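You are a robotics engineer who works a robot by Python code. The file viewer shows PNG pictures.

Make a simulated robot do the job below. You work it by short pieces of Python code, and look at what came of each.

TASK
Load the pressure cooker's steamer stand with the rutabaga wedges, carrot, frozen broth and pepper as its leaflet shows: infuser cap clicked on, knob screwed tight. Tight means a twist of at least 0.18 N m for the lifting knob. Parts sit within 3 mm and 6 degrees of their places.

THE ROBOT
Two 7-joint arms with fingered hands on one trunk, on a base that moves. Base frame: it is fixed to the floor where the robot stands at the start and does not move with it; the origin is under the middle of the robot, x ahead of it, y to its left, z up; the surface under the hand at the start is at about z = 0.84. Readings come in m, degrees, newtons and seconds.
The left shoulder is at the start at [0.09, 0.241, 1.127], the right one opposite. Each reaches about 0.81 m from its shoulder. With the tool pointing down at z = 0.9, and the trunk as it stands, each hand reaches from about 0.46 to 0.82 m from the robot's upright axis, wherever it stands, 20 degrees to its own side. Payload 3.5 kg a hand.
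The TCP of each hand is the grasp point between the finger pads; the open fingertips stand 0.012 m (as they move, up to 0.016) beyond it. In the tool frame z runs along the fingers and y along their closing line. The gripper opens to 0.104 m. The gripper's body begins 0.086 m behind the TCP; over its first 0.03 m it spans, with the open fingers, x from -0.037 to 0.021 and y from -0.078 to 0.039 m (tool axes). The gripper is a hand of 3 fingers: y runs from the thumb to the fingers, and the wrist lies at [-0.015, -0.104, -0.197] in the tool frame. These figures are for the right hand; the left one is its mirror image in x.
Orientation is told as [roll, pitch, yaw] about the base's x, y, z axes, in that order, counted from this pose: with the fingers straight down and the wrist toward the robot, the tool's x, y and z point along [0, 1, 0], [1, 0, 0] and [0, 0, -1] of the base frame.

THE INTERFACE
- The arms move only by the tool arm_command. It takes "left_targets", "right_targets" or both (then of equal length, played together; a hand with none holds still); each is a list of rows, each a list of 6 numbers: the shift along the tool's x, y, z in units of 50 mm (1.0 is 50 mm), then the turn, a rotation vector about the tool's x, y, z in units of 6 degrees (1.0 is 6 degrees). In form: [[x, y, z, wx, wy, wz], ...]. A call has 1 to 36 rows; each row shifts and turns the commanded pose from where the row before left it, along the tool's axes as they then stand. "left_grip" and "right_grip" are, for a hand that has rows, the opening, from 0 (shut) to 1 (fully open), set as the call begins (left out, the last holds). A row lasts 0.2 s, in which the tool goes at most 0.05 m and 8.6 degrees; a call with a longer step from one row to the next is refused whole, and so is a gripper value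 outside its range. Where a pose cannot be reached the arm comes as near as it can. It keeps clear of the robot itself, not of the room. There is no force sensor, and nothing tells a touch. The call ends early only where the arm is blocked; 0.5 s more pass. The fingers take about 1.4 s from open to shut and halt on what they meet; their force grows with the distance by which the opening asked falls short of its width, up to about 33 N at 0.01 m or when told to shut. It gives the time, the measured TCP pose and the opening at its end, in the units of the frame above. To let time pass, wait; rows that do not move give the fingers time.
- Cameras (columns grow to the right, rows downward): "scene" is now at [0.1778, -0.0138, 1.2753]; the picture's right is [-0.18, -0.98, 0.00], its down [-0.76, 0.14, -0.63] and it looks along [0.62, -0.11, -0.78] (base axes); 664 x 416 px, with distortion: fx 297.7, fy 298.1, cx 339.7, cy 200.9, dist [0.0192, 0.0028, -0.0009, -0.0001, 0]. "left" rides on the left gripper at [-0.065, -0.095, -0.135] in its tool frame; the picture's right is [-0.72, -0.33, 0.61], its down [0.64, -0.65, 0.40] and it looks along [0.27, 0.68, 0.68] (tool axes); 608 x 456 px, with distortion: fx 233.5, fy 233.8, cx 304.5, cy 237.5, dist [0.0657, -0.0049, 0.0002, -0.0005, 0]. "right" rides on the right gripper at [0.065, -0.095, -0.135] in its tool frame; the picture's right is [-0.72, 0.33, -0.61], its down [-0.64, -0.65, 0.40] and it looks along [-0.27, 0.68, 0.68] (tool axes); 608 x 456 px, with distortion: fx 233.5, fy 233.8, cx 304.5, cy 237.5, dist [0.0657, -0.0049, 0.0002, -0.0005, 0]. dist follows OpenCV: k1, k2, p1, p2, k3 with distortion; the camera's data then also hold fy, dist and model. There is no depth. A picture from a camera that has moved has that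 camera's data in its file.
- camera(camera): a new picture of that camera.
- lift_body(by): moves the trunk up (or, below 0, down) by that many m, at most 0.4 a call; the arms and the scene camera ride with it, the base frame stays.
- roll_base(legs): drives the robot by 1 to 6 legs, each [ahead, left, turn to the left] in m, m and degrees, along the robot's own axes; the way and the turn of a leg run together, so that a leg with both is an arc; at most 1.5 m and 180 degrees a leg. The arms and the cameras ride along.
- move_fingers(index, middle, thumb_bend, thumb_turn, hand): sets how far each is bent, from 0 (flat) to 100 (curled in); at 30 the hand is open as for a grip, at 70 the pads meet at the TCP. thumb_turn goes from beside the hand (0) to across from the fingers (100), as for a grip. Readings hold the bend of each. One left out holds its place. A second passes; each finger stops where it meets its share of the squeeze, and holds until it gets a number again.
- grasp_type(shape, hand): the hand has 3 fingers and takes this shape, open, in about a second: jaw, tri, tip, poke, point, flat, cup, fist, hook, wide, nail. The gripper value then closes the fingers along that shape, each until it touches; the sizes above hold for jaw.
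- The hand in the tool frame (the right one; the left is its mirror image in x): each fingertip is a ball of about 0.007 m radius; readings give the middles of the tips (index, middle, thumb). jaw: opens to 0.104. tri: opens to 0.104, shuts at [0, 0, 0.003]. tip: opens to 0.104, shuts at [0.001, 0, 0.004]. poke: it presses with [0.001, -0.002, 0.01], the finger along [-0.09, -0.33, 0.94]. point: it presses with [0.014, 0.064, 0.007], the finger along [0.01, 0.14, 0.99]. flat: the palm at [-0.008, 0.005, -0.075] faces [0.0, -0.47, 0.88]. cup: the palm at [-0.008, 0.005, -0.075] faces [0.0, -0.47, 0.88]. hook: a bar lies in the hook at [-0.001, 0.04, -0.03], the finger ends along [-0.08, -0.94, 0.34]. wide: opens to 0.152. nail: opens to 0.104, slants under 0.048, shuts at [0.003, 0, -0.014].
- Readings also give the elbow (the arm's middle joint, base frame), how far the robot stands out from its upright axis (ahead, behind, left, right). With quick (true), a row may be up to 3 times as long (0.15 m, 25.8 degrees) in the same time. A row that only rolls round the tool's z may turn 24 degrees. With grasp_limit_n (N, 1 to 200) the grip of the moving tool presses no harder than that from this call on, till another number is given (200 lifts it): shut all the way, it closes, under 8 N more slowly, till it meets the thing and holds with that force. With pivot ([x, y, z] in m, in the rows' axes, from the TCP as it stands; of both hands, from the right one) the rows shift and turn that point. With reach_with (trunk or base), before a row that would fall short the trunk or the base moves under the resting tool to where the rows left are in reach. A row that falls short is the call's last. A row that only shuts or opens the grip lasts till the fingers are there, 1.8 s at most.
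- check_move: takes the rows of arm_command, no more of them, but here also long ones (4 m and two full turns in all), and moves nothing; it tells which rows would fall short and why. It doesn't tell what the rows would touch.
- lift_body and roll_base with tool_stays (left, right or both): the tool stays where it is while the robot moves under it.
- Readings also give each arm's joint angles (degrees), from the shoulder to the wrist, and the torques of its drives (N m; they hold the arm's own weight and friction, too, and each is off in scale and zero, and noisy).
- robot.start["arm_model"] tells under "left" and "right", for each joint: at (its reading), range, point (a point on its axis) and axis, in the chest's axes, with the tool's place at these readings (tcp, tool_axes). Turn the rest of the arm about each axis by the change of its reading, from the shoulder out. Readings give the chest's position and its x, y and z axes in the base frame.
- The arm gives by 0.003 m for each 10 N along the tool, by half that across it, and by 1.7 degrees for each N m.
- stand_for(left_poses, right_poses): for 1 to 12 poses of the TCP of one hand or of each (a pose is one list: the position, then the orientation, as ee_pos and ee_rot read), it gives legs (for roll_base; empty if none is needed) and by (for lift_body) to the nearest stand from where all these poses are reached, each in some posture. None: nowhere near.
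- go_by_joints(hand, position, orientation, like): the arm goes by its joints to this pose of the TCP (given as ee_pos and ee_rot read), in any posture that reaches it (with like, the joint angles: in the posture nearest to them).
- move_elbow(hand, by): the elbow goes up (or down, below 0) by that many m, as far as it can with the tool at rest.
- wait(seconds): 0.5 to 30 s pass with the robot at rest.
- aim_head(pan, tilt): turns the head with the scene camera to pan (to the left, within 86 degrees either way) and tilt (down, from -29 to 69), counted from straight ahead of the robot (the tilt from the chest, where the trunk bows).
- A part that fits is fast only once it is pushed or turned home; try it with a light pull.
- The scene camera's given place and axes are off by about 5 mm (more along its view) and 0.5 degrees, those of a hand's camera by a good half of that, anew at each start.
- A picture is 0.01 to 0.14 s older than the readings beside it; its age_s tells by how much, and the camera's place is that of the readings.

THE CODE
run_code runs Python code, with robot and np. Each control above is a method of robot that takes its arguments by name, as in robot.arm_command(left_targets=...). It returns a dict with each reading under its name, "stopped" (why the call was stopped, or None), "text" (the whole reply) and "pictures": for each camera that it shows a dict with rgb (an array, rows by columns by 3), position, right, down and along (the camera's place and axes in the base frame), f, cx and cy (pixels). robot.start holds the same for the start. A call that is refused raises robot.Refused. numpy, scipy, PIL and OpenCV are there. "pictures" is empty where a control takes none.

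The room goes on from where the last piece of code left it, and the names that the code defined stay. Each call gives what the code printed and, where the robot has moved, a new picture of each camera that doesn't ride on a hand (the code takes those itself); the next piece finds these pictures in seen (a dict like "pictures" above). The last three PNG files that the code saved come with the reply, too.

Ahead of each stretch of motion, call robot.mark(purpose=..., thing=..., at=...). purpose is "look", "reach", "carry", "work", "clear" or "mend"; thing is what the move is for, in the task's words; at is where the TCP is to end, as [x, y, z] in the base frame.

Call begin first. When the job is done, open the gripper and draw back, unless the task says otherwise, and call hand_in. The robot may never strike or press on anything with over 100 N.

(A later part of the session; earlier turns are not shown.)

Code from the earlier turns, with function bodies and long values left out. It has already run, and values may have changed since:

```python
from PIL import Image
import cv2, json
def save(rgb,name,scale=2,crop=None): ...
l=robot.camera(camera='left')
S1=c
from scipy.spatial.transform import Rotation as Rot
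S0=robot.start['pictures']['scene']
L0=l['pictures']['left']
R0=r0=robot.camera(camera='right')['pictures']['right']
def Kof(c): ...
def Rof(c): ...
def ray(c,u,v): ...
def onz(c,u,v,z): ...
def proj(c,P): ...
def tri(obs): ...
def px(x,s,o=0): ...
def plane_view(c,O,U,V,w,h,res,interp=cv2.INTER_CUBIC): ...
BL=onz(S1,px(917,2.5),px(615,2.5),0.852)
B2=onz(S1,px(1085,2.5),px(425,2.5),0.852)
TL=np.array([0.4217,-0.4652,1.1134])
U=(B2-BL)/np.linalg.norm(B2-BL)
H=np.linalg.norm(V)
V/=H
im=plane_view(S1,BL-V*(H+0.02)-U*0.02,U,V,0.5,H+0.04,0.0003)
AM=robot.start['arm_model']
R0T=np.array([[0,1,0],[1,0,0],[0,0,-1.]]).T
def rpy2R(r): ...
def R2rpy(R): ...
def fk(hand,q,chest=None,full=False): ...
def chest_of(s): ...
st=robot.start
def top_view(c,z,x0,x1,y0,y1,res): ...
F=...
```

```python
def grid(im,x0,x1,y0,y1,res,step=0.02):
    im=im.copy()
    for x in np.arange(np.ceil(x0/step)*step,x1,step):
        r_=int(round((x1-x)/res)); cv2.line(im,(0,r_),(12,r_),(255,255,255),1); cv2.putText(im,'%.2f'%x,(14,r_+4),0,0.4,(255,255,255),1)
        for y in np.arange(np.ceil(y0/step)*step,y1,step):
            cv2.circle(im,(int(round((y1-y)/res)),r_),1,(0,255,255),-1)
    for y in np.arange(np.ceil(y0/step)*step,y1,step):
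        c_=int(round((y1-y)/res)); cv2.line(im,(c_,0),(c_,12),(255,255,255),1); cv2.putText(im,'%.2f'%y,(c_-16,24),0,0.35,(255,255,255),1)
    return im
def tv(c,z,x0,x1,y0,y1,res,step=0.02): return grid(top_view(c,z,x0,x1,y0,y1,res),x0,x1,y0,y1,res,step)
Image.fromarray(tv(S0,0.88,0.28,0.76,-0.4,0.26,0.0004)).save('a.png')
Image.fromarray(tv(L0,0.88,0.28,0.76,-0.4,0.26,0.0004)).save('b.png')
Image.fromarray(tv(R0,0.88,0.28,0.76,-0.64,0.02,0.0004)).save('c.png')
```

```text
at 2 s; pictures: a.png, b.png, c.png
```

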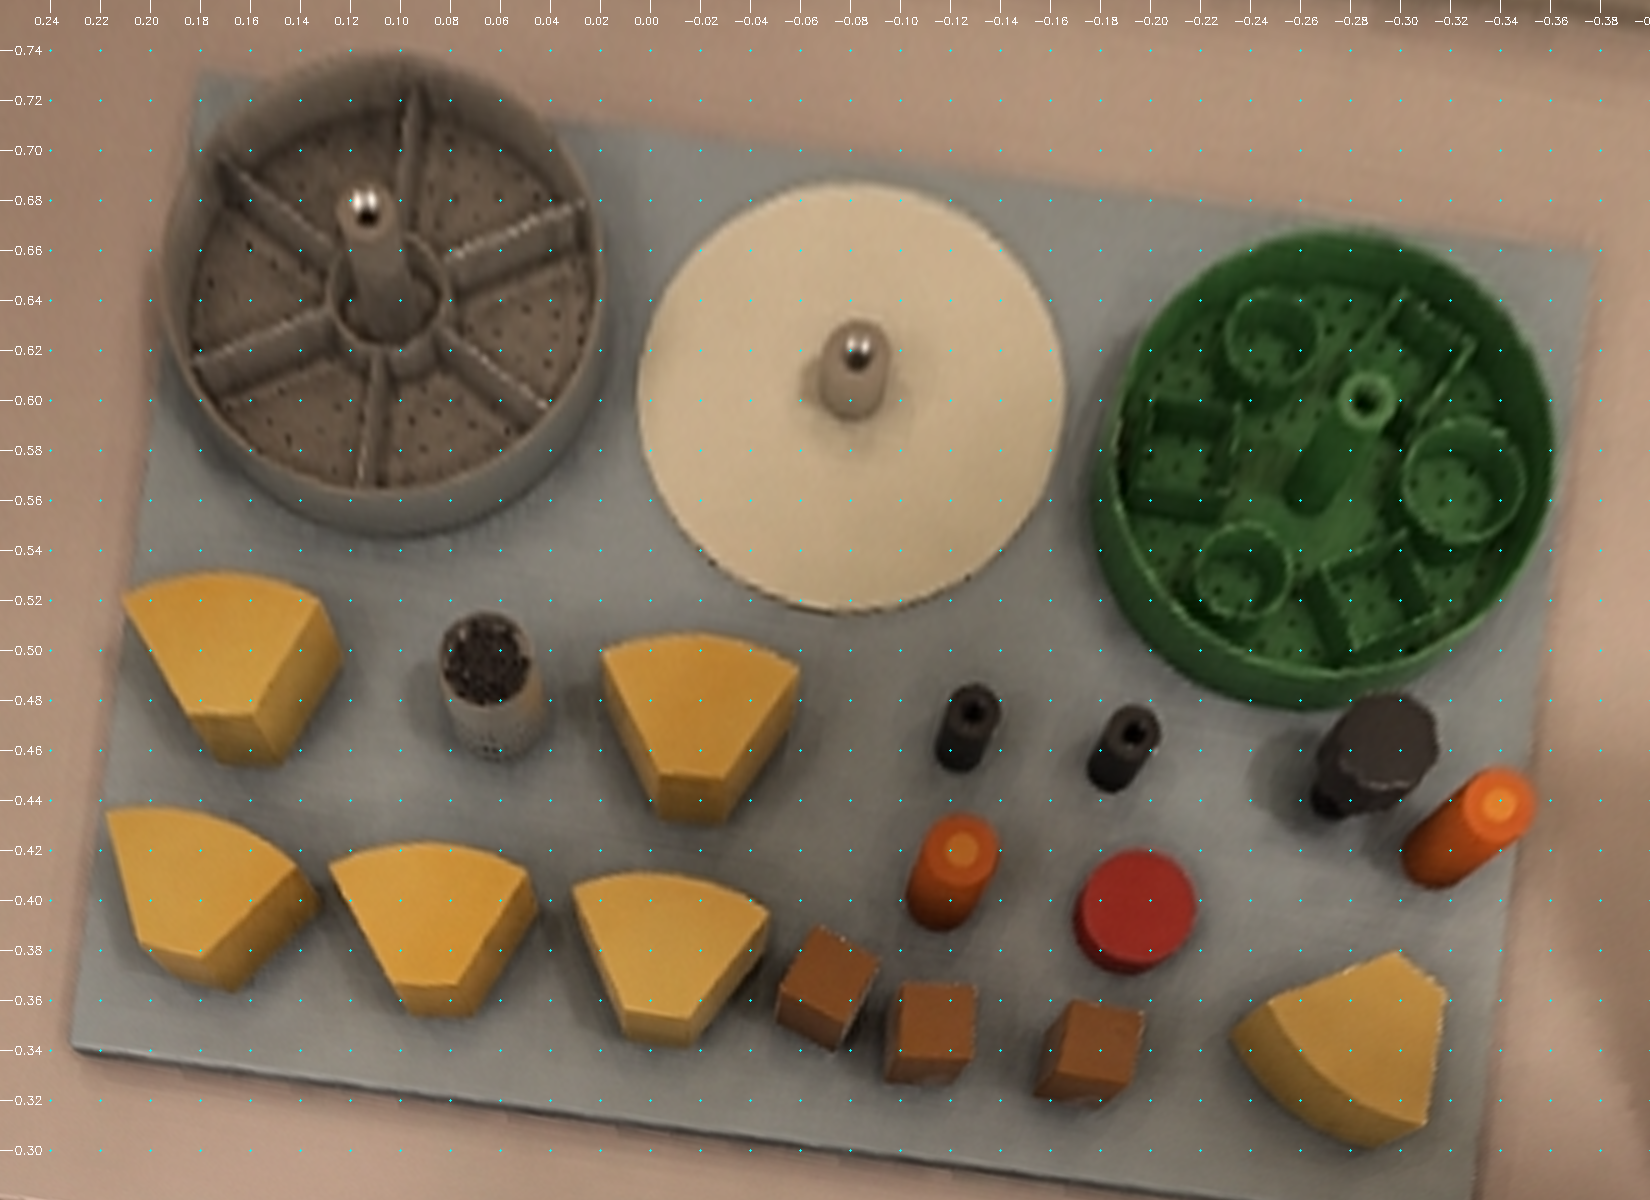

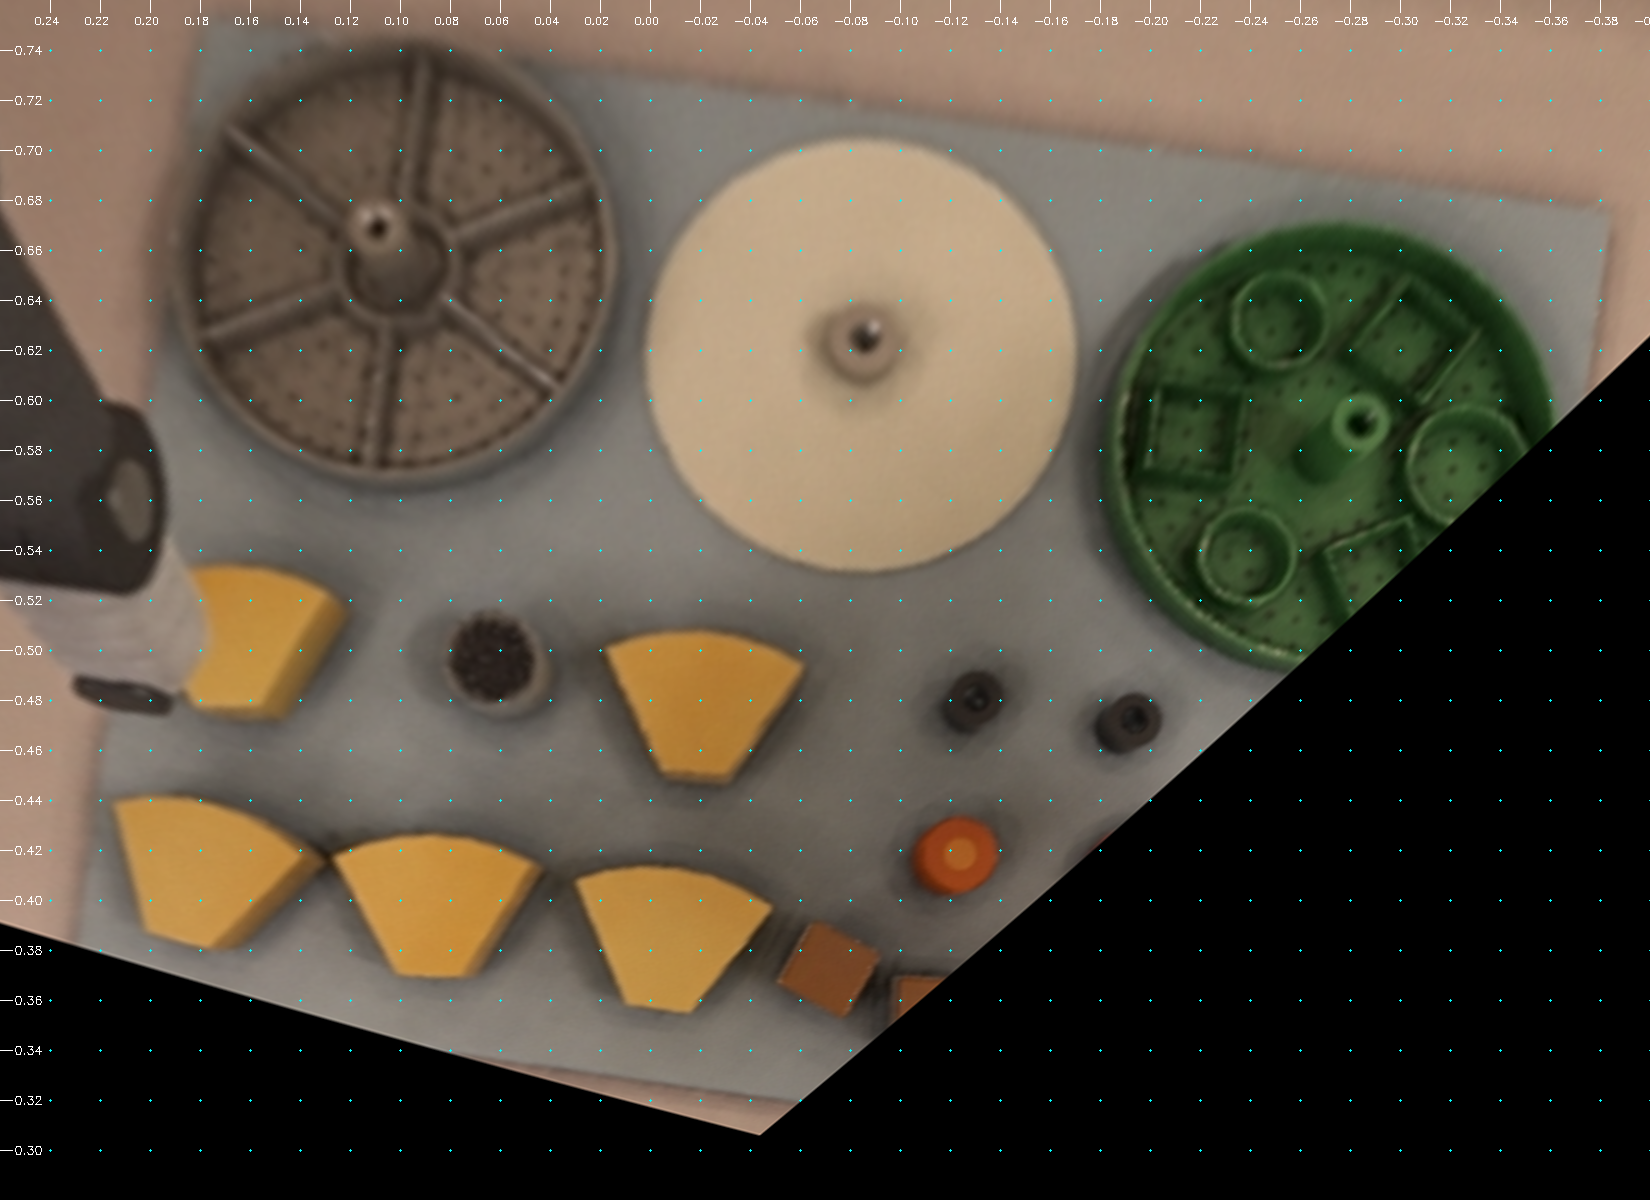

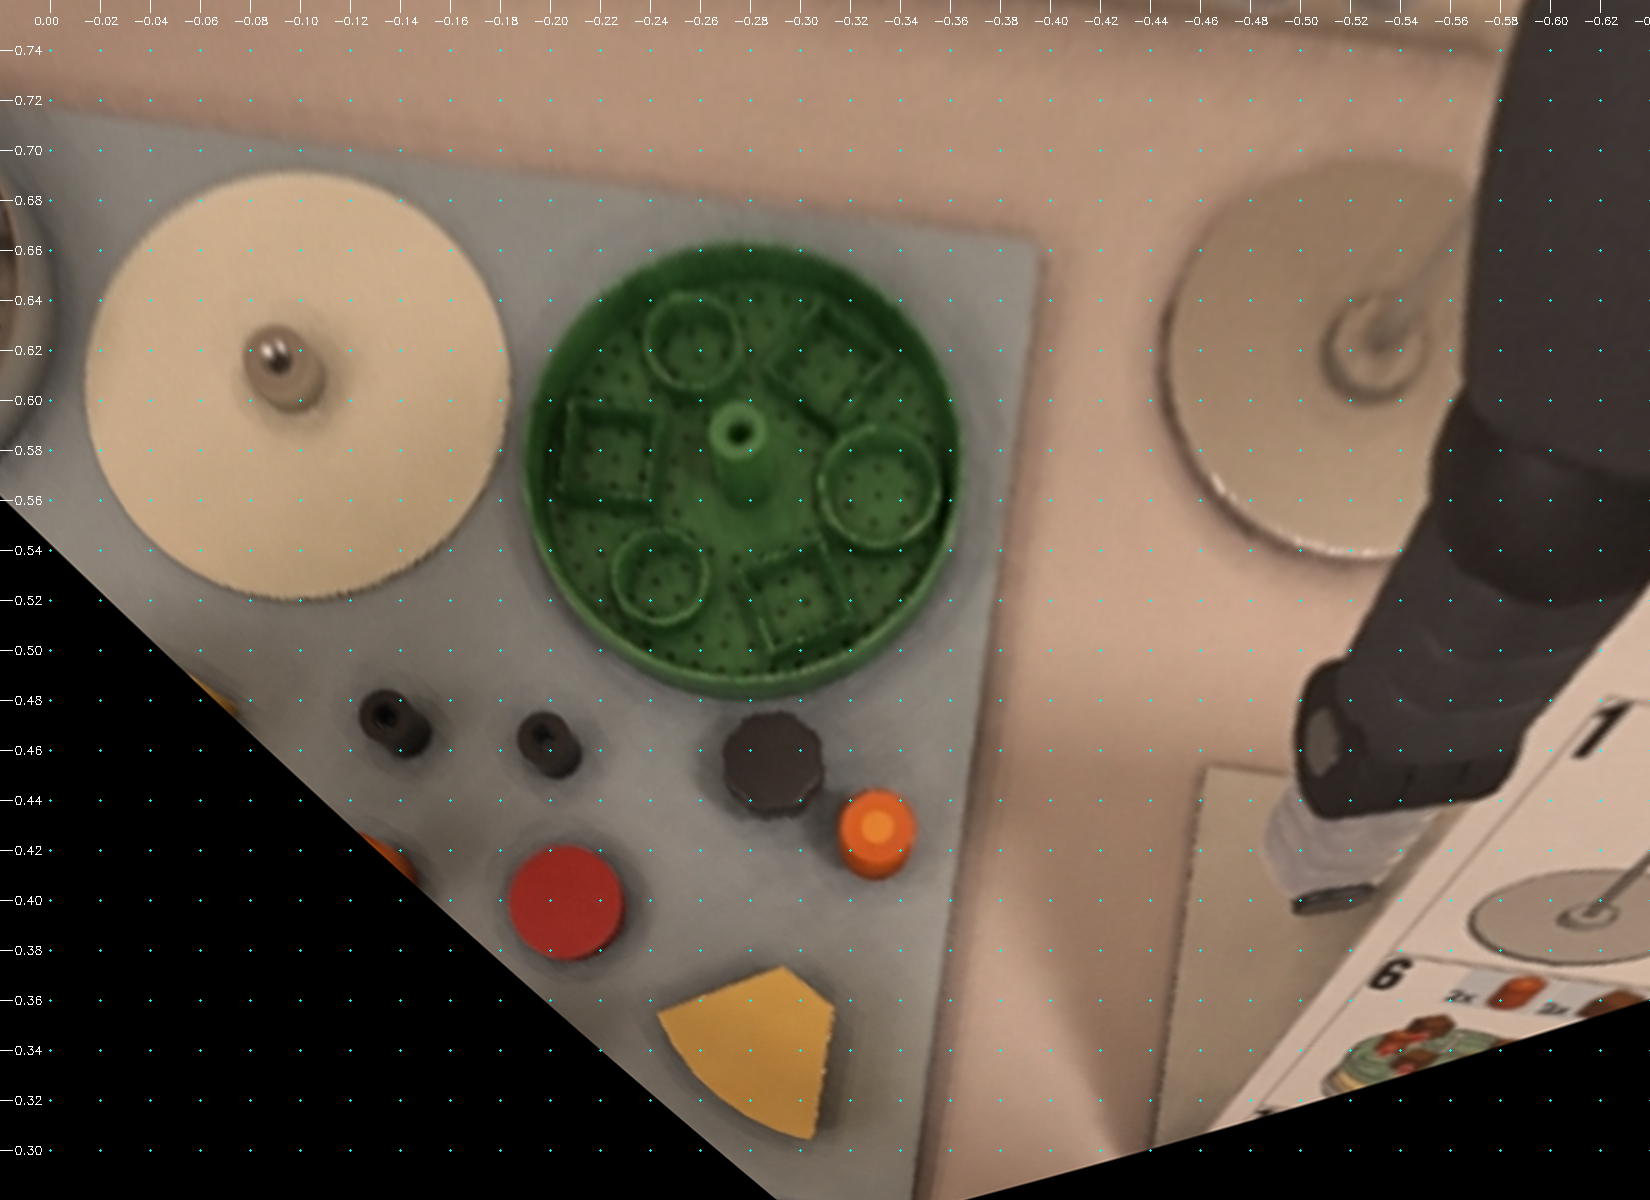

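```python
def Rx(a): c,s=np.cos(a),np.sin(a); return np.array([[1,0,0],[0,c,-s],[0,s,c]])
def Ry(a): c,s=np.cos(a),np.sin(a); return np.array([[c,0,s],[0,1,0],[-s,0,c]])
def Rz(a): c,s=np.cos(a),np.sin(a); return np.array([[c,-s,0],[s,c,0],[0,0,1]])
rad=np.radians
ZP={}
for h in ['left','right']:
    P,R,pts,axs=fk(h,[0]*7,None,True); u,s_,vt=np.linalg.svd(R); R=u@vt
    ZP[h]=dict(S=pts[1],R=R,w=R.T@(pts[5]-P))
A1=np.array([0.0287,0,-0.3016]); A2=np.array([-0.0287,0,-0.278])
def wrap(a): return (a+180)%360-180
def ik_all(hand,P,R,chest,step=6):
    cp,cR=chest; sg=1 if hand=='left' else -1
    Pc=cR.T@(np.array(P)-cp); Rc=cR.T@R
    W=Pc+Rc@ZP[hand]['w']; d=W-ZP[hand]['S']; D=np.linalg.norm(d)
    l1,l2=np.linalg.norm(A1),np.linalg.norm(A2)
    c=(D*D-l1*l1-l2*l2)/(2*l1*l2)
    if c>1: return [],D
    q4=np.arccos(c)+np.arctan2(0.0287,0.3016)+np.arctan2(0.0287,0.278)
    w0=A1+Ry(-q4)@A2
    Ra=Rot.align_vectors([d/D],[w0/np.linalg.norm(w0)])[0]
    sw=np.arange(0,360,step)
    Rs=Rot.from_rotvec(np.outer(rad(sw),d/D))*Ra
    e=Rs.as_euler('YXZ',degrees=True)
    Rw=(Rs*Rot.from_matrix(Ry(-q4))).inv()*Rot.from_matrix(Rc@ZP[hand]['R'].T)
    f=Rw.as_euler('ZYZ',degrees=True)
    E=(Rs.apply(A1)+ZP[hand]['S'])@cR.T+cp
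    rg=np.array(AM[hand]['range']); out=[]
    for i in range(len(sw)):
        for a in ([-e[i,0],sg*e[i,1],sg*e[i,2]],[wrap(-e[i,0]+180),wrap(sg*(180-e[i,1])),wrap(sg*e[i,2]+180)]):
            for b in ([sg*f[i,0],-f[i,1],sg*f[i,2]],[wrap(sg*f[i,0]+180),f[i,1],wrap(sg*f[i,2]+180)]):
                q=np.array(a+[np.degrees(q4)]+b); m=min((q-rg[:,0]).min(),(rg[:,1]-q).min())
                if m>-1: out.append((m,q,E[i],cR@W+cp))
    return out,D
CH0=chest_of(st)
o,D=ik_all('left',st['left_ee_pos'],rpy2R(st['left_ee_rot']),CH0,2)
print(D,[np.round(x[1]) for x in o][:6])
o,D=ik_all('right',st['right_ee_pos'],rpy2R(st['right_ee_rot']),CH0,2)
print(D,[np.round(x[1]) for x in o][:6])
def ori(psi,tau=0,phi=0,hand='left'):
    # psi yaw of closing line; tau>0: hand body leans to its outer (little finger) side; phi>0: fingers pitched forward (wrist lower and further back)
    sg=1 if hand=='left' else -1
    return Rz(rad(psi))@Rx(rad(-sg*tau))@Ry(rad(-phi))@R0T
print(ori(0,30)@ZP['left']['w'],ori(0,0,20)@ZP['left']['w'])
for pose in [[0.635,-0.535,0.9,0,0,-40],[0.635,-0.535,0.9,-30,0,-40]]:
    print(robot.stand_for(left_poses=[pose])['text'])
    print(robot.stand_for(right_poses=[pose])['text'])
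print(robot.stand_for(left_poses=[[0.635,-0.535,1.05,-30,0,-20],[0.68,-0.555,0.89,-30,0,-20],[0.659,0.107,0.884,-30,0,0],[0.41,0.18,0.875,-30,0,-17],[0.385,-0.007,0.875,-30,0,-6],[0.34,-0.28,0.875,-30,0,-40],[0.345,-0.18,0.87,0,0,-10]])['text'])
print(robot.stand_for(right_poses=[[0.635,-0.535,1.05,30,0,-20],[0.68,-0.555,0.89,30,0,-20],[0.659,0.107,0.884,30,0,0],[0.41,0.18,0.875,30,0,-17],[0.385,-0.007,0.875,30,0,-6],[0.34,-0.28,0.875,30,0,-40],[0.345,-0.18,0.87,0,0,-10]])['text'])
```

```text
0.4693569197770314 [array([ 132.,   11.,  -63.,   84.,   80., -115.,   70.]), array([ 132.,   11.,  -63.,   84., -100.,  115., -110.]), array([ 133.,   11.,  -65.,   84.,   82., -113.,   70.]), array([ 133.,   11.,  -65.,   84.,  -98.,  113., -110.]), array([ 135.,   12.,  -67.,   84.,   83., -112.,   70.]), array([ 135.,   12.,  -67.,   84.,  -97.,  112., -110.])]
0.35999545686980766 [array([ 122.,  -23.,   62.,  115.,  -85., -116.,  -87.]), array([122., -23.,  62., 115.,  95., 116.,  93.]), array([ 123.,  -23.,   63.,  115.,  -86., -114.,  -87.]), array([123., -23.,  63., 115.,  94., 114.,  93.]), array([ 171.,  -24.,  116.,  115., -114.,  -68.,  -80.]), array([171., -24., 116., 115.,  66.,  68., 100.])]
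[-0.1044  0.1117  0.1634] [-0.1656  0.015   0.1497]
legs: [[0.0, -0.45, 0.0], [0.0, 0.0, -15.0]]
by: 0.0
legs: [[0.075, 0.0, 0.0]]
by: 0.0
legs: [[0.075, -0.075, 0.0], [0.0, 0.0, -60.0]]
by: 0.0
legs: [[0.075, -0.075, 0.0]]
by: 0.0
legs: [[0.075, -0.075, 0.0], [0.0, 0.0, -90.0]]
by: 0.2
legs: [[0.075, -0.075, 0.0], [0.0, 0.0, 30.0]]
by: 0.2
at 2 s; pictures: scene
```

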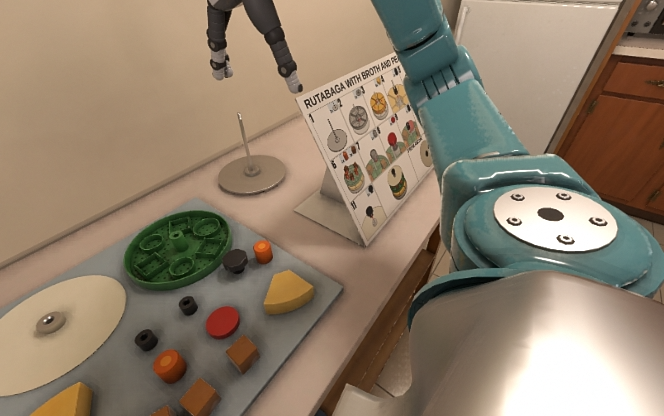

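```python
for x in [0.8,0.85,0.9,0.95,1.0,1.05,1.1,1.2]:
    t=robot.stand_for(left_poses=[[x,0.15,0.95,0,0,0]],right_poses=[[x-0.04,-0.15,0.95,0,0,0]])['text']
    t2=robot.stand_for(left_poses=[[x,0.0,0.95,0,0,0]])['text']
    print(x,t.replace('\n',' '),'|',t2.replace('\n',' '))
save(S0['rgb'],'a.png',4,(120,350,560,416))
```

```text
0.8 legs: [[0.075, 0.0, 0.0]] by: 0.0 | legs: [[0.075, 0.0, 0.0], [0.0, 0.0, -30.0]] by: 0.0
0.85 legs: [[0.675, 0.525, 0.0], [0.0, 0.0, -60.0]] by: 0.0 | legs: [[0.075, -0.075, 0.0], [0.0, 0.0, -30.0]] by: 0.0
0.9 legs: [[0.675, 0.525, 0.0], [0.0, 0.0, -60.0]] by: 0.0 | legs: [[0.075, 0.0, 0.0], [0.0, 0.0, -60.0]] by: 0.0
0.95 legs: None by: None | legs: [[0.075, 0.0, 0.0], [0.0, 0.0, -60.0]] by: 0.0
1.0 legs: None by: None | legs: [[0.675, 0.525, 0.0], [0.0, 0.0, -90.0]] by: 0.0
1.05 legs: [[0.675, 0.525, 0.0], [0.0, 0.0, -30.0]] by: 0.0 | legs: [[0.675, 0.525, 0.0], [0.0, 0.0, -90.0]] by: 0.0
1.1 legs: [[0.675, 0.525, 0.0], [0.0, 0.0, -30.0]] by: 0.0 | legs: [[0.675, 0.525, 0.0], [0.0, 0.0, -90.0]] by: 0.0
1.2 legs: None by: None | legs: [[0.675, 0.525, 0.0], [0.0, 0.0, -90.0]] by: 0.0
at 2 s; pictures: scene, a.png
```

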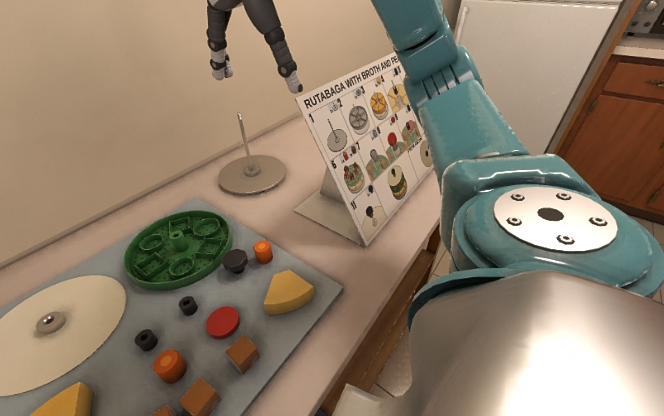

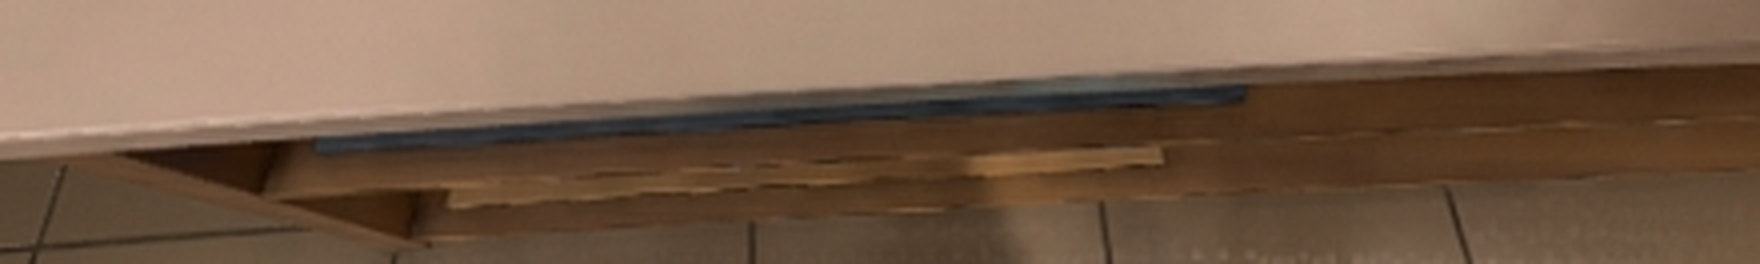

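```python
def chest_at(bx,by,hd,cz,cx=0.0,pitch=0.0):
    Rb=Rz(rad(hd)); return (np.array([bx,by,0])+Rb@np.array([cx,0,cz]),Rb@Ry(rad(pitch)))
LEAF_O=BL.copy(); LEAF_U=U.copy(); LEAF_V=-V
def leaf_dist(P):
    P=np.atleast_2d(P)-LEAF_O
    a=np.clip(P@LEAF_U,0,0.43); b=np.clip(P@LEAF_V,0,0.305)
    return np.linalg.norm(P-a[:,None]*LEAF_U-b[:,None]*LEAF_V,axis=1)
def best(hand,P,R,ch,step=10):
    o,D=ik_all(hand,P,R,ch,step); b=(-99,None,None)
    sg=1 if hand=='left' else -1
    for m,q,E,W in o:
        if q[5]>0 : continue
        Ec=ch[1].T@(E-ch[0])
        if sg*Ec[1]<0.17 and Ec[0]<0.2: continue
        seg=E+np.linspace(0,1,8)[:,None]*(W-E)
        if leaf_dist(seg).min()<0.07 or E[2]<0.98: continue
        if m>b[0]: b=(m,q,E)
    return b,D
C=np.array([0.635,-0.535])
def comp(psi,z=0.89,r=0.056): return [C[0]+r*np.cos(rad(psi)),C[1]+r*np.sin(rad(psi)),z]
PS=dict(
grey=([0.659,0.107,0.884],ori(10,30)),
greyTop=([*C,1.065],ori(-20,30)),
greyDn=([*C,0.895],ori(-20,30)),
W1=([0.503,0.17,0.875],ori(-2,30)),W2=([0.48,-0.02,0.875],ori(-4,30)),W3=([0.41,0.18,0.875],ori(-17,30)),W5=([0.385,-0.007,0.875],ori(-6,30)),W6=([0.34,-0.28,0.875],ori(-40,30)),
c20=(comp(20),ori(20,30)),c_40=(comp(-40),ori(-40,30)),c_100=(comp(-100),ori(-100,30)),c_160=(comp(-160),ori(-160,30)),
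cube1=([0.373,-0.07,0.872],ori(-25)),cube3=([0.345,-0.18,0.872],ori(-15)),sp=([0.479,-0.13,0.868],ori(-30,20)),
knobTop=([*C,1.03],ori(-60,0)),knobTop2=([*C,1.03],ori(-120,0)),knobTop3=([*C,1.03],ori(10,0)),
)
print(' '*24,' '.join('%8s'%k for k in PS))
for cz,cx,pt in [(1.13,0.071,11.3),(1.25,0,0),(1.33,0,0)]:
  for hd in [-30,-45,-60,-80]:
    for by in [-0.1,-0.2,-0.3]:
        bx=(0.075+0.136*by)/0.991
        ch=chest_at(bx,by,hd,cz,cx,pt)
        print('%.2f %4d %.2f %.3f     '%(cz,hd,by,bx),' '.join('%8d'%best('left',P,R,ch,15)[0][0] for P,R in PS.values()))
```

```text
grey  greyTop   greyDn       W1       W2       W3       W5       W6      c20     c_40    c_100    c_160    cube1    cube3       sp  knobTop knobTop2 knobTop3
1.13  -30 -0.10 0.062            18       17       18        9      -99       10      -99      -99      -99      -99      -99      -99      -99      -99      -99      -99      -99      -99
1.13  -30 -0.20 0.048            30       41       42       25      -99       24      -99      -99       31       25      -99      -99      -99      -99      -99       30      -99      -99
1.13  -30 -0.30 0.035            40       50       48       29       12       30        8      -99       37       50      -99      -99      -99      -99        2       48       28       28
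1.13  -45 -0.10 0.062            18       48       49       17      -99       20      -99      -99       37       33      -99      -99      -99      -99      -99       37      -99      -99
1.13  -45 -0.20 0.048            30       48       46       25        0       10      -99      -99       29       60      -99      -99      -99      -99      -99       46       35       26
1.13  -45 -0.30 0.035            32       34       32       17       20        8       15      -99       32       58       16      -99      -99      -99        5       44       35       23
1.13  -60 -0.10 0.062            23       48       47        7      -99        4      -99      -99       28       66      -99      -99      -99      -99      -99       48       37       19
1.13  -60 -0.20 0.048            23       32       30       16       10        7      -99      -99       28       55       27      -99      -99      -99      -99       39       40       17
1.13  -60 -0.30 0.035            27       22       20       13        6      -99      -99      -99       21       44       36        7      -99      -99       14       31       33       17
1.13  -80 -0.10 0.062            11       32       30        4      -99        9        6      -99       25       54       31      -99      -99      -99      -99       37       40       18
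1.13  -80 -0.20 0.048            17       20       18       11      -99        2        7      -99       21       42       38        9        1      -99        4       30       39       21
1.13  -80 -0.30 0.035           -99       16       14      -99        8      -99        8        0       12       31       33       14      -99      -99        4       23       31       20
1.25  -30 -0.10 0.062            40      -99      -99       25       10       23        0       23      -99      -99      -99      -99      -99       14       19      -99      -99      -99
1.25  -30 -0.20 0.048            54       30      -99       40       16       39        6       11      -99      -99      -99      -99      -99        0       18      -99      -99      -99
1.25  -30 -0.30 0.035            52       52       45       41       28       43       20        6       35      -99      -99      -99        0      -99       24       40      -99       21
1.25  -45 -0.10 0.062            34       35      -99       26        4       17      -99       12      -99      -99      -99      -99      -99        6        9      -99      -99      -99
1.25  -45 -0.20 0.048            43       57       52       33       13       30        7        2       40      -99      -99      -99      -99      -99       10       48      -99       21
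1.25  -45 -0.30 0.035            46       49       62       25       29       18       19        1       46       38      -99      -99        0      -99       19       54       31       27
1.25  -60 -0.10 0.062            34       55       57       24        4       13      -99        4       40      -99      -99      -99      -99        0        3       52      -99      -99
1.25  -60 -0.20 0.048            37       47       59       24       17       18        6      -99       39       46      -99      -99      -99      -99        8       53       40       25
1.25  -60 -0.30 0.035            35       33       45       22       24       15       18        0       40       66      -99      -99      -99      -99       16       44       40       27
1.25  -80 -0.10 0.062            22       44       56       16       10       15        0      -99       38       54      -99      -99      -99      -99        3       55       47       24
1.25  -80 -0.20 0.048            25       28       41       19        8       12       12      -99       35       67      -99      -99        2      -99        7       40       48       18
1.25  -80 -0.30 0.035            12       19       32      -99       16      -99       12        0       33       54       35      -99        3      -99       14       28       39       30
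1.33  -30 -0.10 0.062            54      -99      -99       32       25       28       16       37      -99      -99      -99      -99       13       27       33      -99      -99      -99
1.33  -30 -0.20 0.048            55       27      -99       42       30       30       17       26      -99      -99      -99      -99        9       14       32      -99      -99      -99
1.33  -30 -0.30 0.035            47       50       35       45       34       30       25       22      -99      -99      -99      -99       13        8       37       38      -99       17
1.33  -45 -0.10 0.062            39       32      -99       22       20       17       12       27      -99      -99      -99      -99        8       20       24      -99      -99      -99
1.33  -45 -0.20 0.048            49       57       41       44       21       31        8       18      -99      -99      -99      -99        7        9       25       46      -99      -99
1.33  -45 -0.30 0.035            49       52       62       38       24       32       18       17       50      -99      -99      -99        8        6       27       62       18       32
1.33  -60 -0.10 0.062            30       62       37       33       12       21        1       20      -99      -99      -99      -99        5       14       18       47      -99      -99
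1.33  -60 -0.20 0.048            38       50       66       29       11       28       12       14       51      -99      -99      -99        8        6       18       61       33       31
1.33  -60 -0.30 0.035            36       36       58      -99       31      -99       23       16       51       49      -99      -99       16        7       17       48       46       29
1.33  -80 -0.10 0.062            36       47       70       22       18       14        5       13       48       30      -99      -99        7        8        9       61       44       27
1.33  -80 -0.20 0.048            30       32       53       20       21       15       17       14       46       58      -99      -99       16        6        6       43       50       24
1.33  -80 -0.30 0.035           -99       23       45      -99       21      -99       13      -99       46       57      -99      -99        6       13       17       32       39       27
at 2 s; pictures: none, as the robot has not moved
```

```python
print(S1['right'])
robot.mark(purpose='reach',thing='working place at the steamer stand',at=[0.30,-0.654,1.255])
r=robot.roll_base(legs=[[0,0,-60],[0.243,-0.099,0]])
print(r['text'])
robot.mark(purpose='look',thing='leaflet',at=r['left_ee_pos'])
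r=robot.aim_head(pan=22,tilt=44)
S2=robot.camera(camera='scene')['pictures']['scene']
L2=robot.camera(camera='left')['pictures']['left']
print(S2['position'])
Image.fromarray(plane_view(S2,BL-V*(H+0.02)-U*0.02,U,V,0.46,H+0.04,0.0003)).save('a.png')
save(L2['rgb'],'b.png',2)
```

```text
[-0.8836 -0.4683  0.    ]
time: 6.4
left_ee_pos: [0.3005, -0.6519, 1.2539]
left_ee_rot: [0.0, 0.0, -59.8]
left_finger_gap: 0.1038
left_shape: jaw
left_bend: [30.0, 30.0, 30.0, 97.0]
left_fingertips: [[-0.0064, 0.0577, 0.0026], [0.0116, 0.0596, 0.0041], [-0.0003, -0.0589, 0.0021]]
left_joint angles: [131.8, 10.9, -62.6, 83.8, 80.0, -115.2, 69.2]
left_joint torques: [10.58, 1.1, 5.89, -2.05, -0.37, 0.23, 0.03]
left_elbow: [0.4478, -0.4145, 1.2923]
right_ee_pos: [-0.0805, -0.8137, 1.163]
right_ee_rot: [0.0, 0.1, -59.7]
right_finger_gap: 0.1037
right_shape: jaw
right_bend: [30.0, 30.0, 30.0, 97.0]
right_fingertips: [[0.0057, 0.0574, 0.0028], [-0.0107, 0.0598, 0.0045], [0.0005, -0.0592, 0.0023]]
right_joint angles: [91.6, 69.7, -23.9, 115.2, 84.9, -115.2, 35.5]
right_joint torques: [7.84, 1.28, 2.01, -1.64, -0.28, 0.7, 0.01]
right_elbow: [-0.3026, -0.7009, 1.136]
trunk travel left (down, up): [-0.225, 0.529]
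robot x, y, heading: [0.0366, -0.2571, -60.0]
stands out: [0.548, 0.24, 0.343, 0.594]
chest position: [0.0735, -0.3191, 1.1306]
chest axes: [[0.4927, -0.8479, -0.1957], [0.8646, 0.5024, 0.0002], [0.0982, -0.1693, 0.9807]]
head pan, tilt: [-62.1, 40.0]
[ 0.1559 -0.3976  1.285 ]
at 8 s; pictures: scene, a.png, b.png
```

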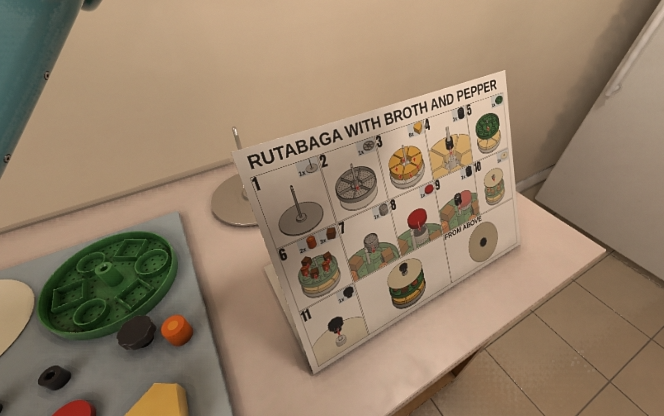

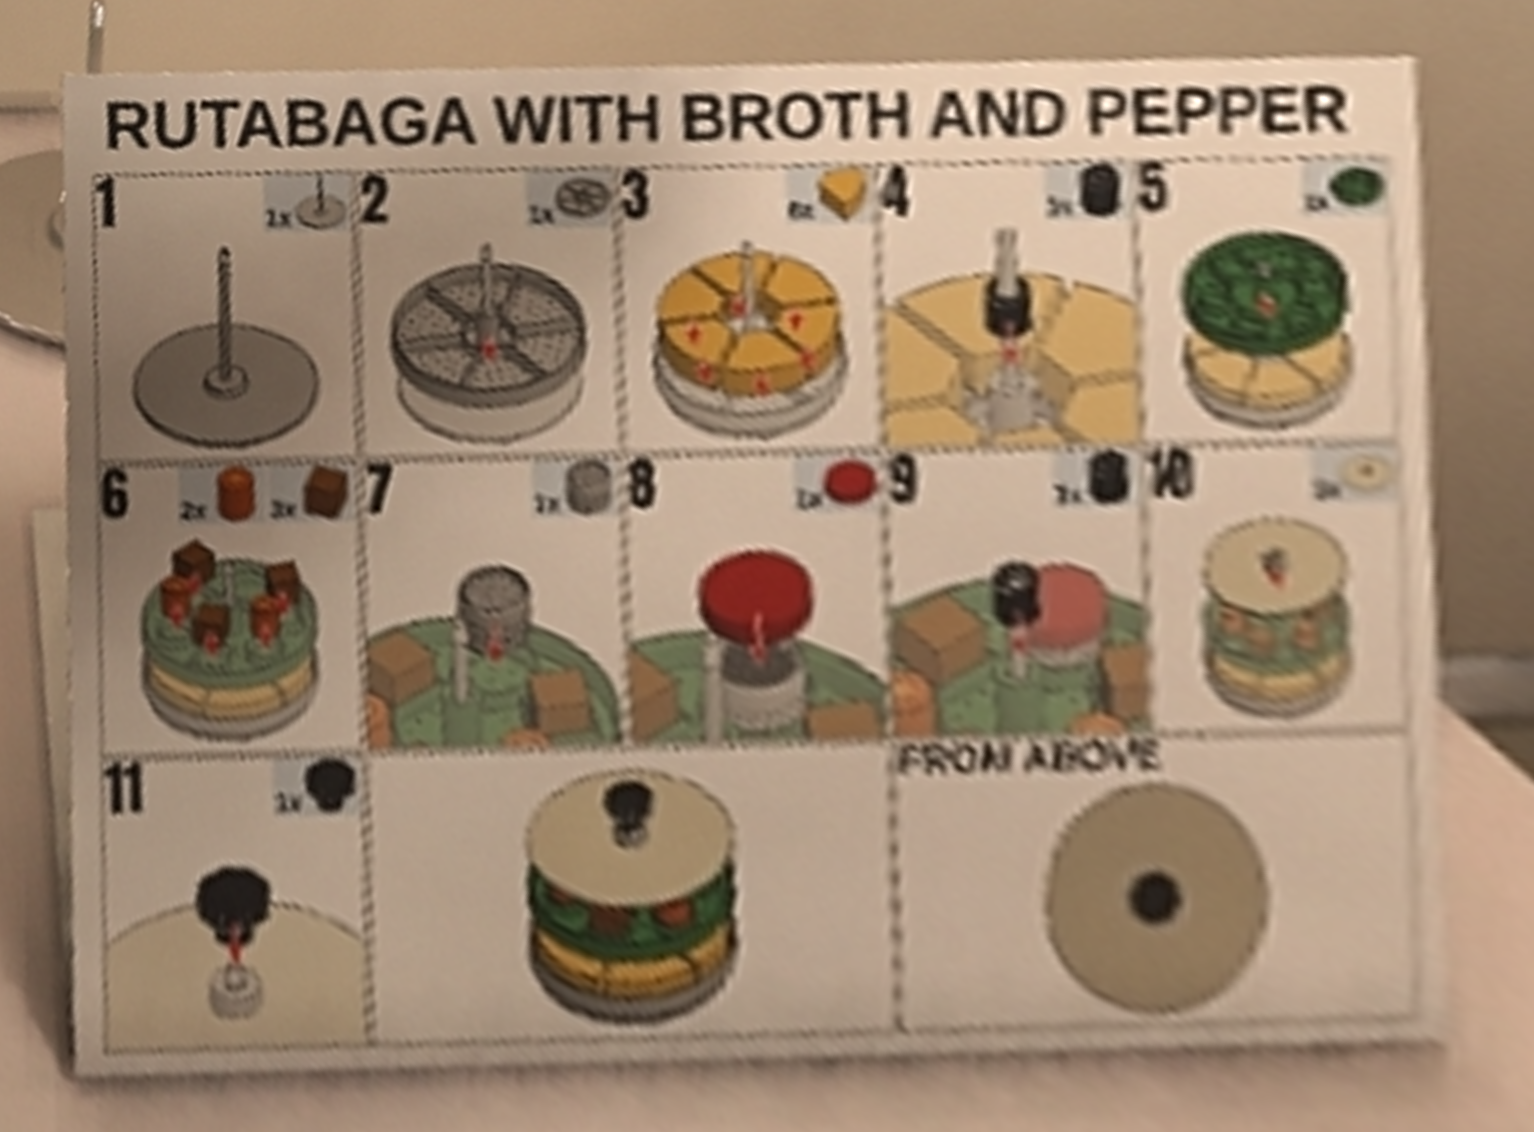

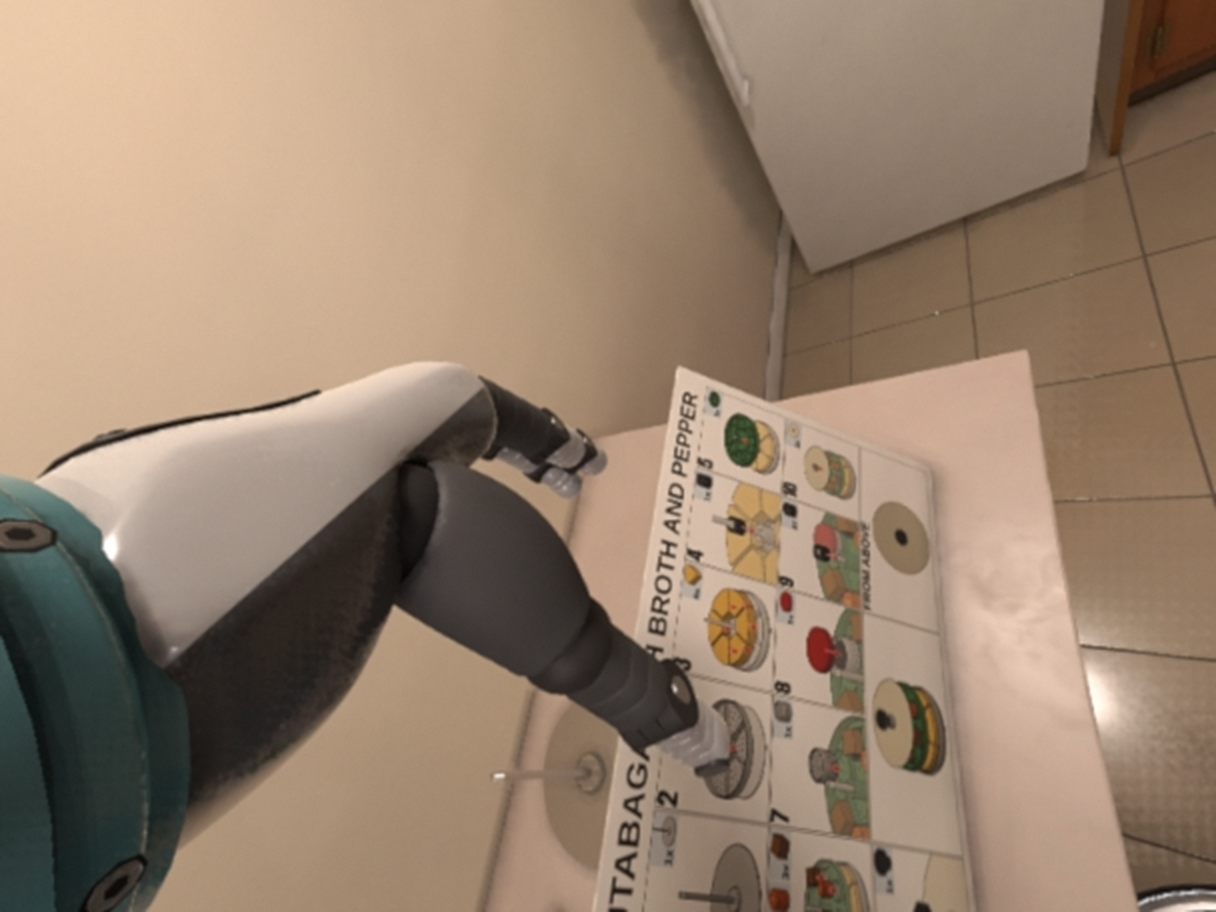

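```python
cur=r
print(' '*6,' '.join('%8s'%k for k in PS))
for dz in [0.1,0.14,0.18,0.22,0.26,0.3]:
    ch=chest_of(cur); ch=(ch[0]+[0,0,dz],ch[1])
    print('%.2f  '%dz,' '.join('%8d'%best('left',P,R,ch,8)[0][0] for P,R in PS.values()))
Image.fromarray(plane_view(S2,BL-V*(H-0.02)+U*0.0,U,V,0.26,0.19,0.00016)).save('a.png')
```

```text
grey  greyTop   greyDn       W1       W2       W3       W5       W6      c20     c_40    c_100    c_160    cube1    cube3       sp  knobTop knobTop2 knobTop3
0.10         36       22       32       23       12       14       14      -99       34       57       29      -99        4      -99       15       33       45       20
0.14         39       23       37       25       23       14       20        2       39       63      -99      -99       10      -99       15       33       47       23
0.18         43       25       44       22       29      -99       21       11       44       70      -99      -99       17        4       16       35       51       25
0.22         35       27       51      -99       32      -99       23       18       50       62      -99      -99       17       12       18       37       54       28
0.26        -99       31       59      -99       35      -99       26       19       53       51      -99      -99       18       21       21       41       55       31
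0.30        -99       36       66      -99       37      -99       30       20       48       34      -99      -99       19       30       24       46       56       34
at 8 s; pictures: a.png
```

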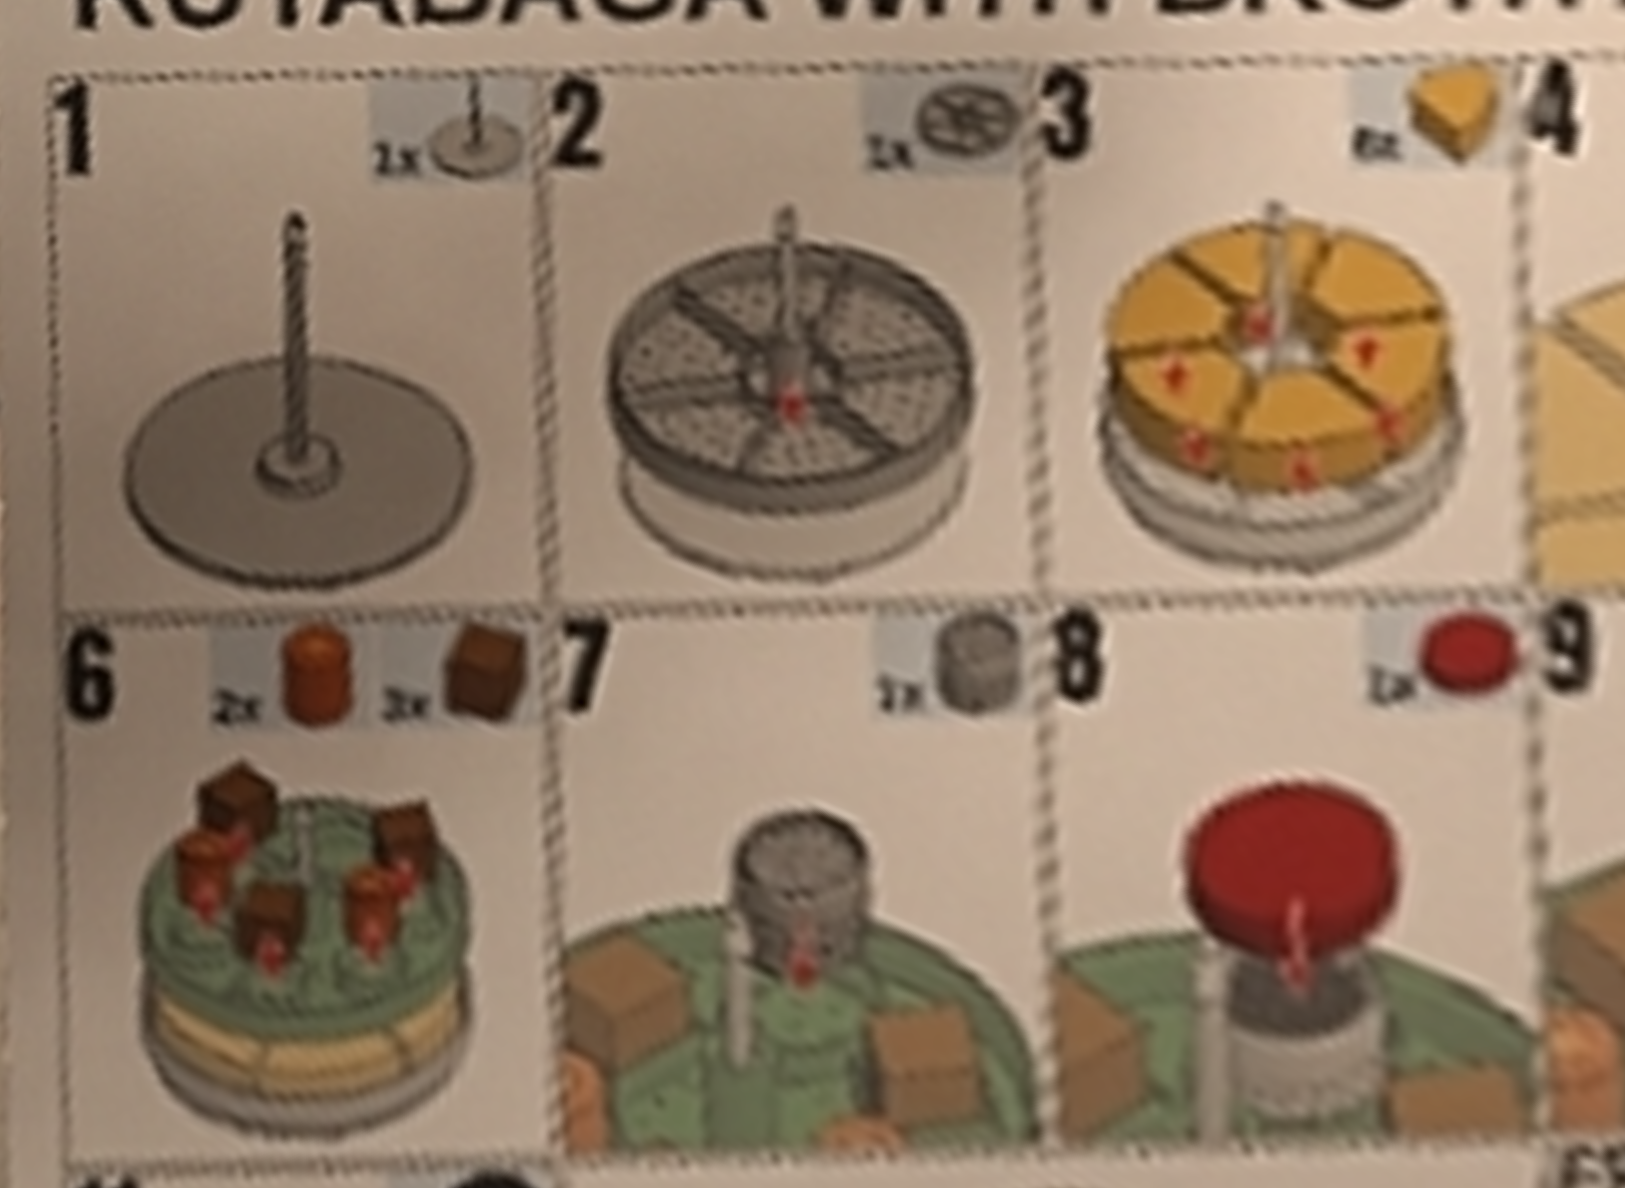

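```python
robot.mark(purpose='reach',thing='grey steamer tray',at=[0.30,-0.652,1.384])
r=robot.lift_body(by=0.13)
robot.mark(purpose='look',thing='parts and steamer stand',at=r['left_ee_pos'])
r=robot.aim_head(pan=62,tilt=52)
cur=r
print(r['text'])
S3=robot.camera(camera='scene')['pictures']['scene']
L3=robot.camera(camera='left')['pictures']['left']
save(S3['rgb'],'a.png',2.5)
CAMT=dict(position=np.array([-0.065,-0.095,-0.135]),right=[-0.72,-0.33,0.61],down=[0.64,-0.65,0.40],along=[0.27,0.68,0.68])
Rt=rpy2R(r['left_ee_rot']); print(Rt.T@(L3['position']-np.array(r['left_ee_pos'])),Rt.T@Rof(L3))
def toolcam(c):
    d=dict(c); d.update(CAMT); return d
def side_view(c,x=-0.006,res=0.0002):
    im=plane_view(toolcam(c),[x,-0.1,-0.12],[0,1,0],[0,0,1],0.2,0.16,res)
    for y in np.arange(-0.1,0.1,0.01):
        for z in np.arange(-0.12,0.04,0.01):
            cv2.circle(im,(int(round((y+0.1)/res)),int(round((z+0.12)/res))),3 if abs(y)<1e-6 or abs(z)<1e-6 else 1,(0,255,255),-1)
    return im
Image.fromarray(side_view(L2)).save('b.png')
```

```text
time: 12.0
left_ee_pos: [0.3021, -0.6517, 1.3849]
left_ee_rot: [0.0, 0.2, -59.8]
left_finger_gap: 0.1038
left_shape: jaw
left_bend: [30.0, 30.0, 30.0, 97.0]
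left_fingertips: [[-0.0064, 0.0577, 0.0026], [0.0116, 0.0596, 0.0041], [-0.0003, -0.0589, 0.0021]]
left_joint angles: [121.6, 7.6, -59.3, 75.8, 71.3, -115.1, 61.2]
left_joint torques: [10.86, 1.29, 5.62, -1.33, -0.36, 0.4, 0.0]
left_elbow: [0.4176, -0.4031, 1.4084]
right_ee_pos: [-0.0786, -0.8128, 1.2928]
right_ee_rot: [0.0, 0.2, -59.7]
right_finger_gap: 0.1037
right_shape: jaw
right_bend: [30.0, 30.0, 30.0, 97.0]
right_fingertips: [[0.0057, 0.0574, 0.0028], [-0.0107, 0.0598, 0.0045], [0.0005, -0.0592, 0.0023]]
right_joint angles: [86.0, 63.7, -26.3, 108.7, 77.8, -115.1, 31.5]
right_joint torques: [8.93, 1.09, 2.14, -0.63, -0.25, 0.86, 0.01]
right_elbow: [-0.2968, -0.6845, 1.2625]
trunk travel left (down, up): [-0.355, 0.399]
robot x, y, heading: [0.0379, -0.2571, -60.0]
stands out: [0.548, 0.24, 0.33, 0.58]
chest position: [0.054, -0.2853, 1.2596]
chest axes: [[0.5005, -0.8613, -0.088], [0.8646, 0.5024, 0.0], [0.0442, -0.0761, 0.9961]]
head pan, tilt: [61.9, 52.0]
[-0.0649 -0.0968 -0.135 ] [[-0.7197  0.6397  0.2698]
 [-0.3236 -0.6529  0.6848]
 [ 0.6142  0.4056  0.677 ]]
at 12 s; pictures: scene, a.png, b.png
```

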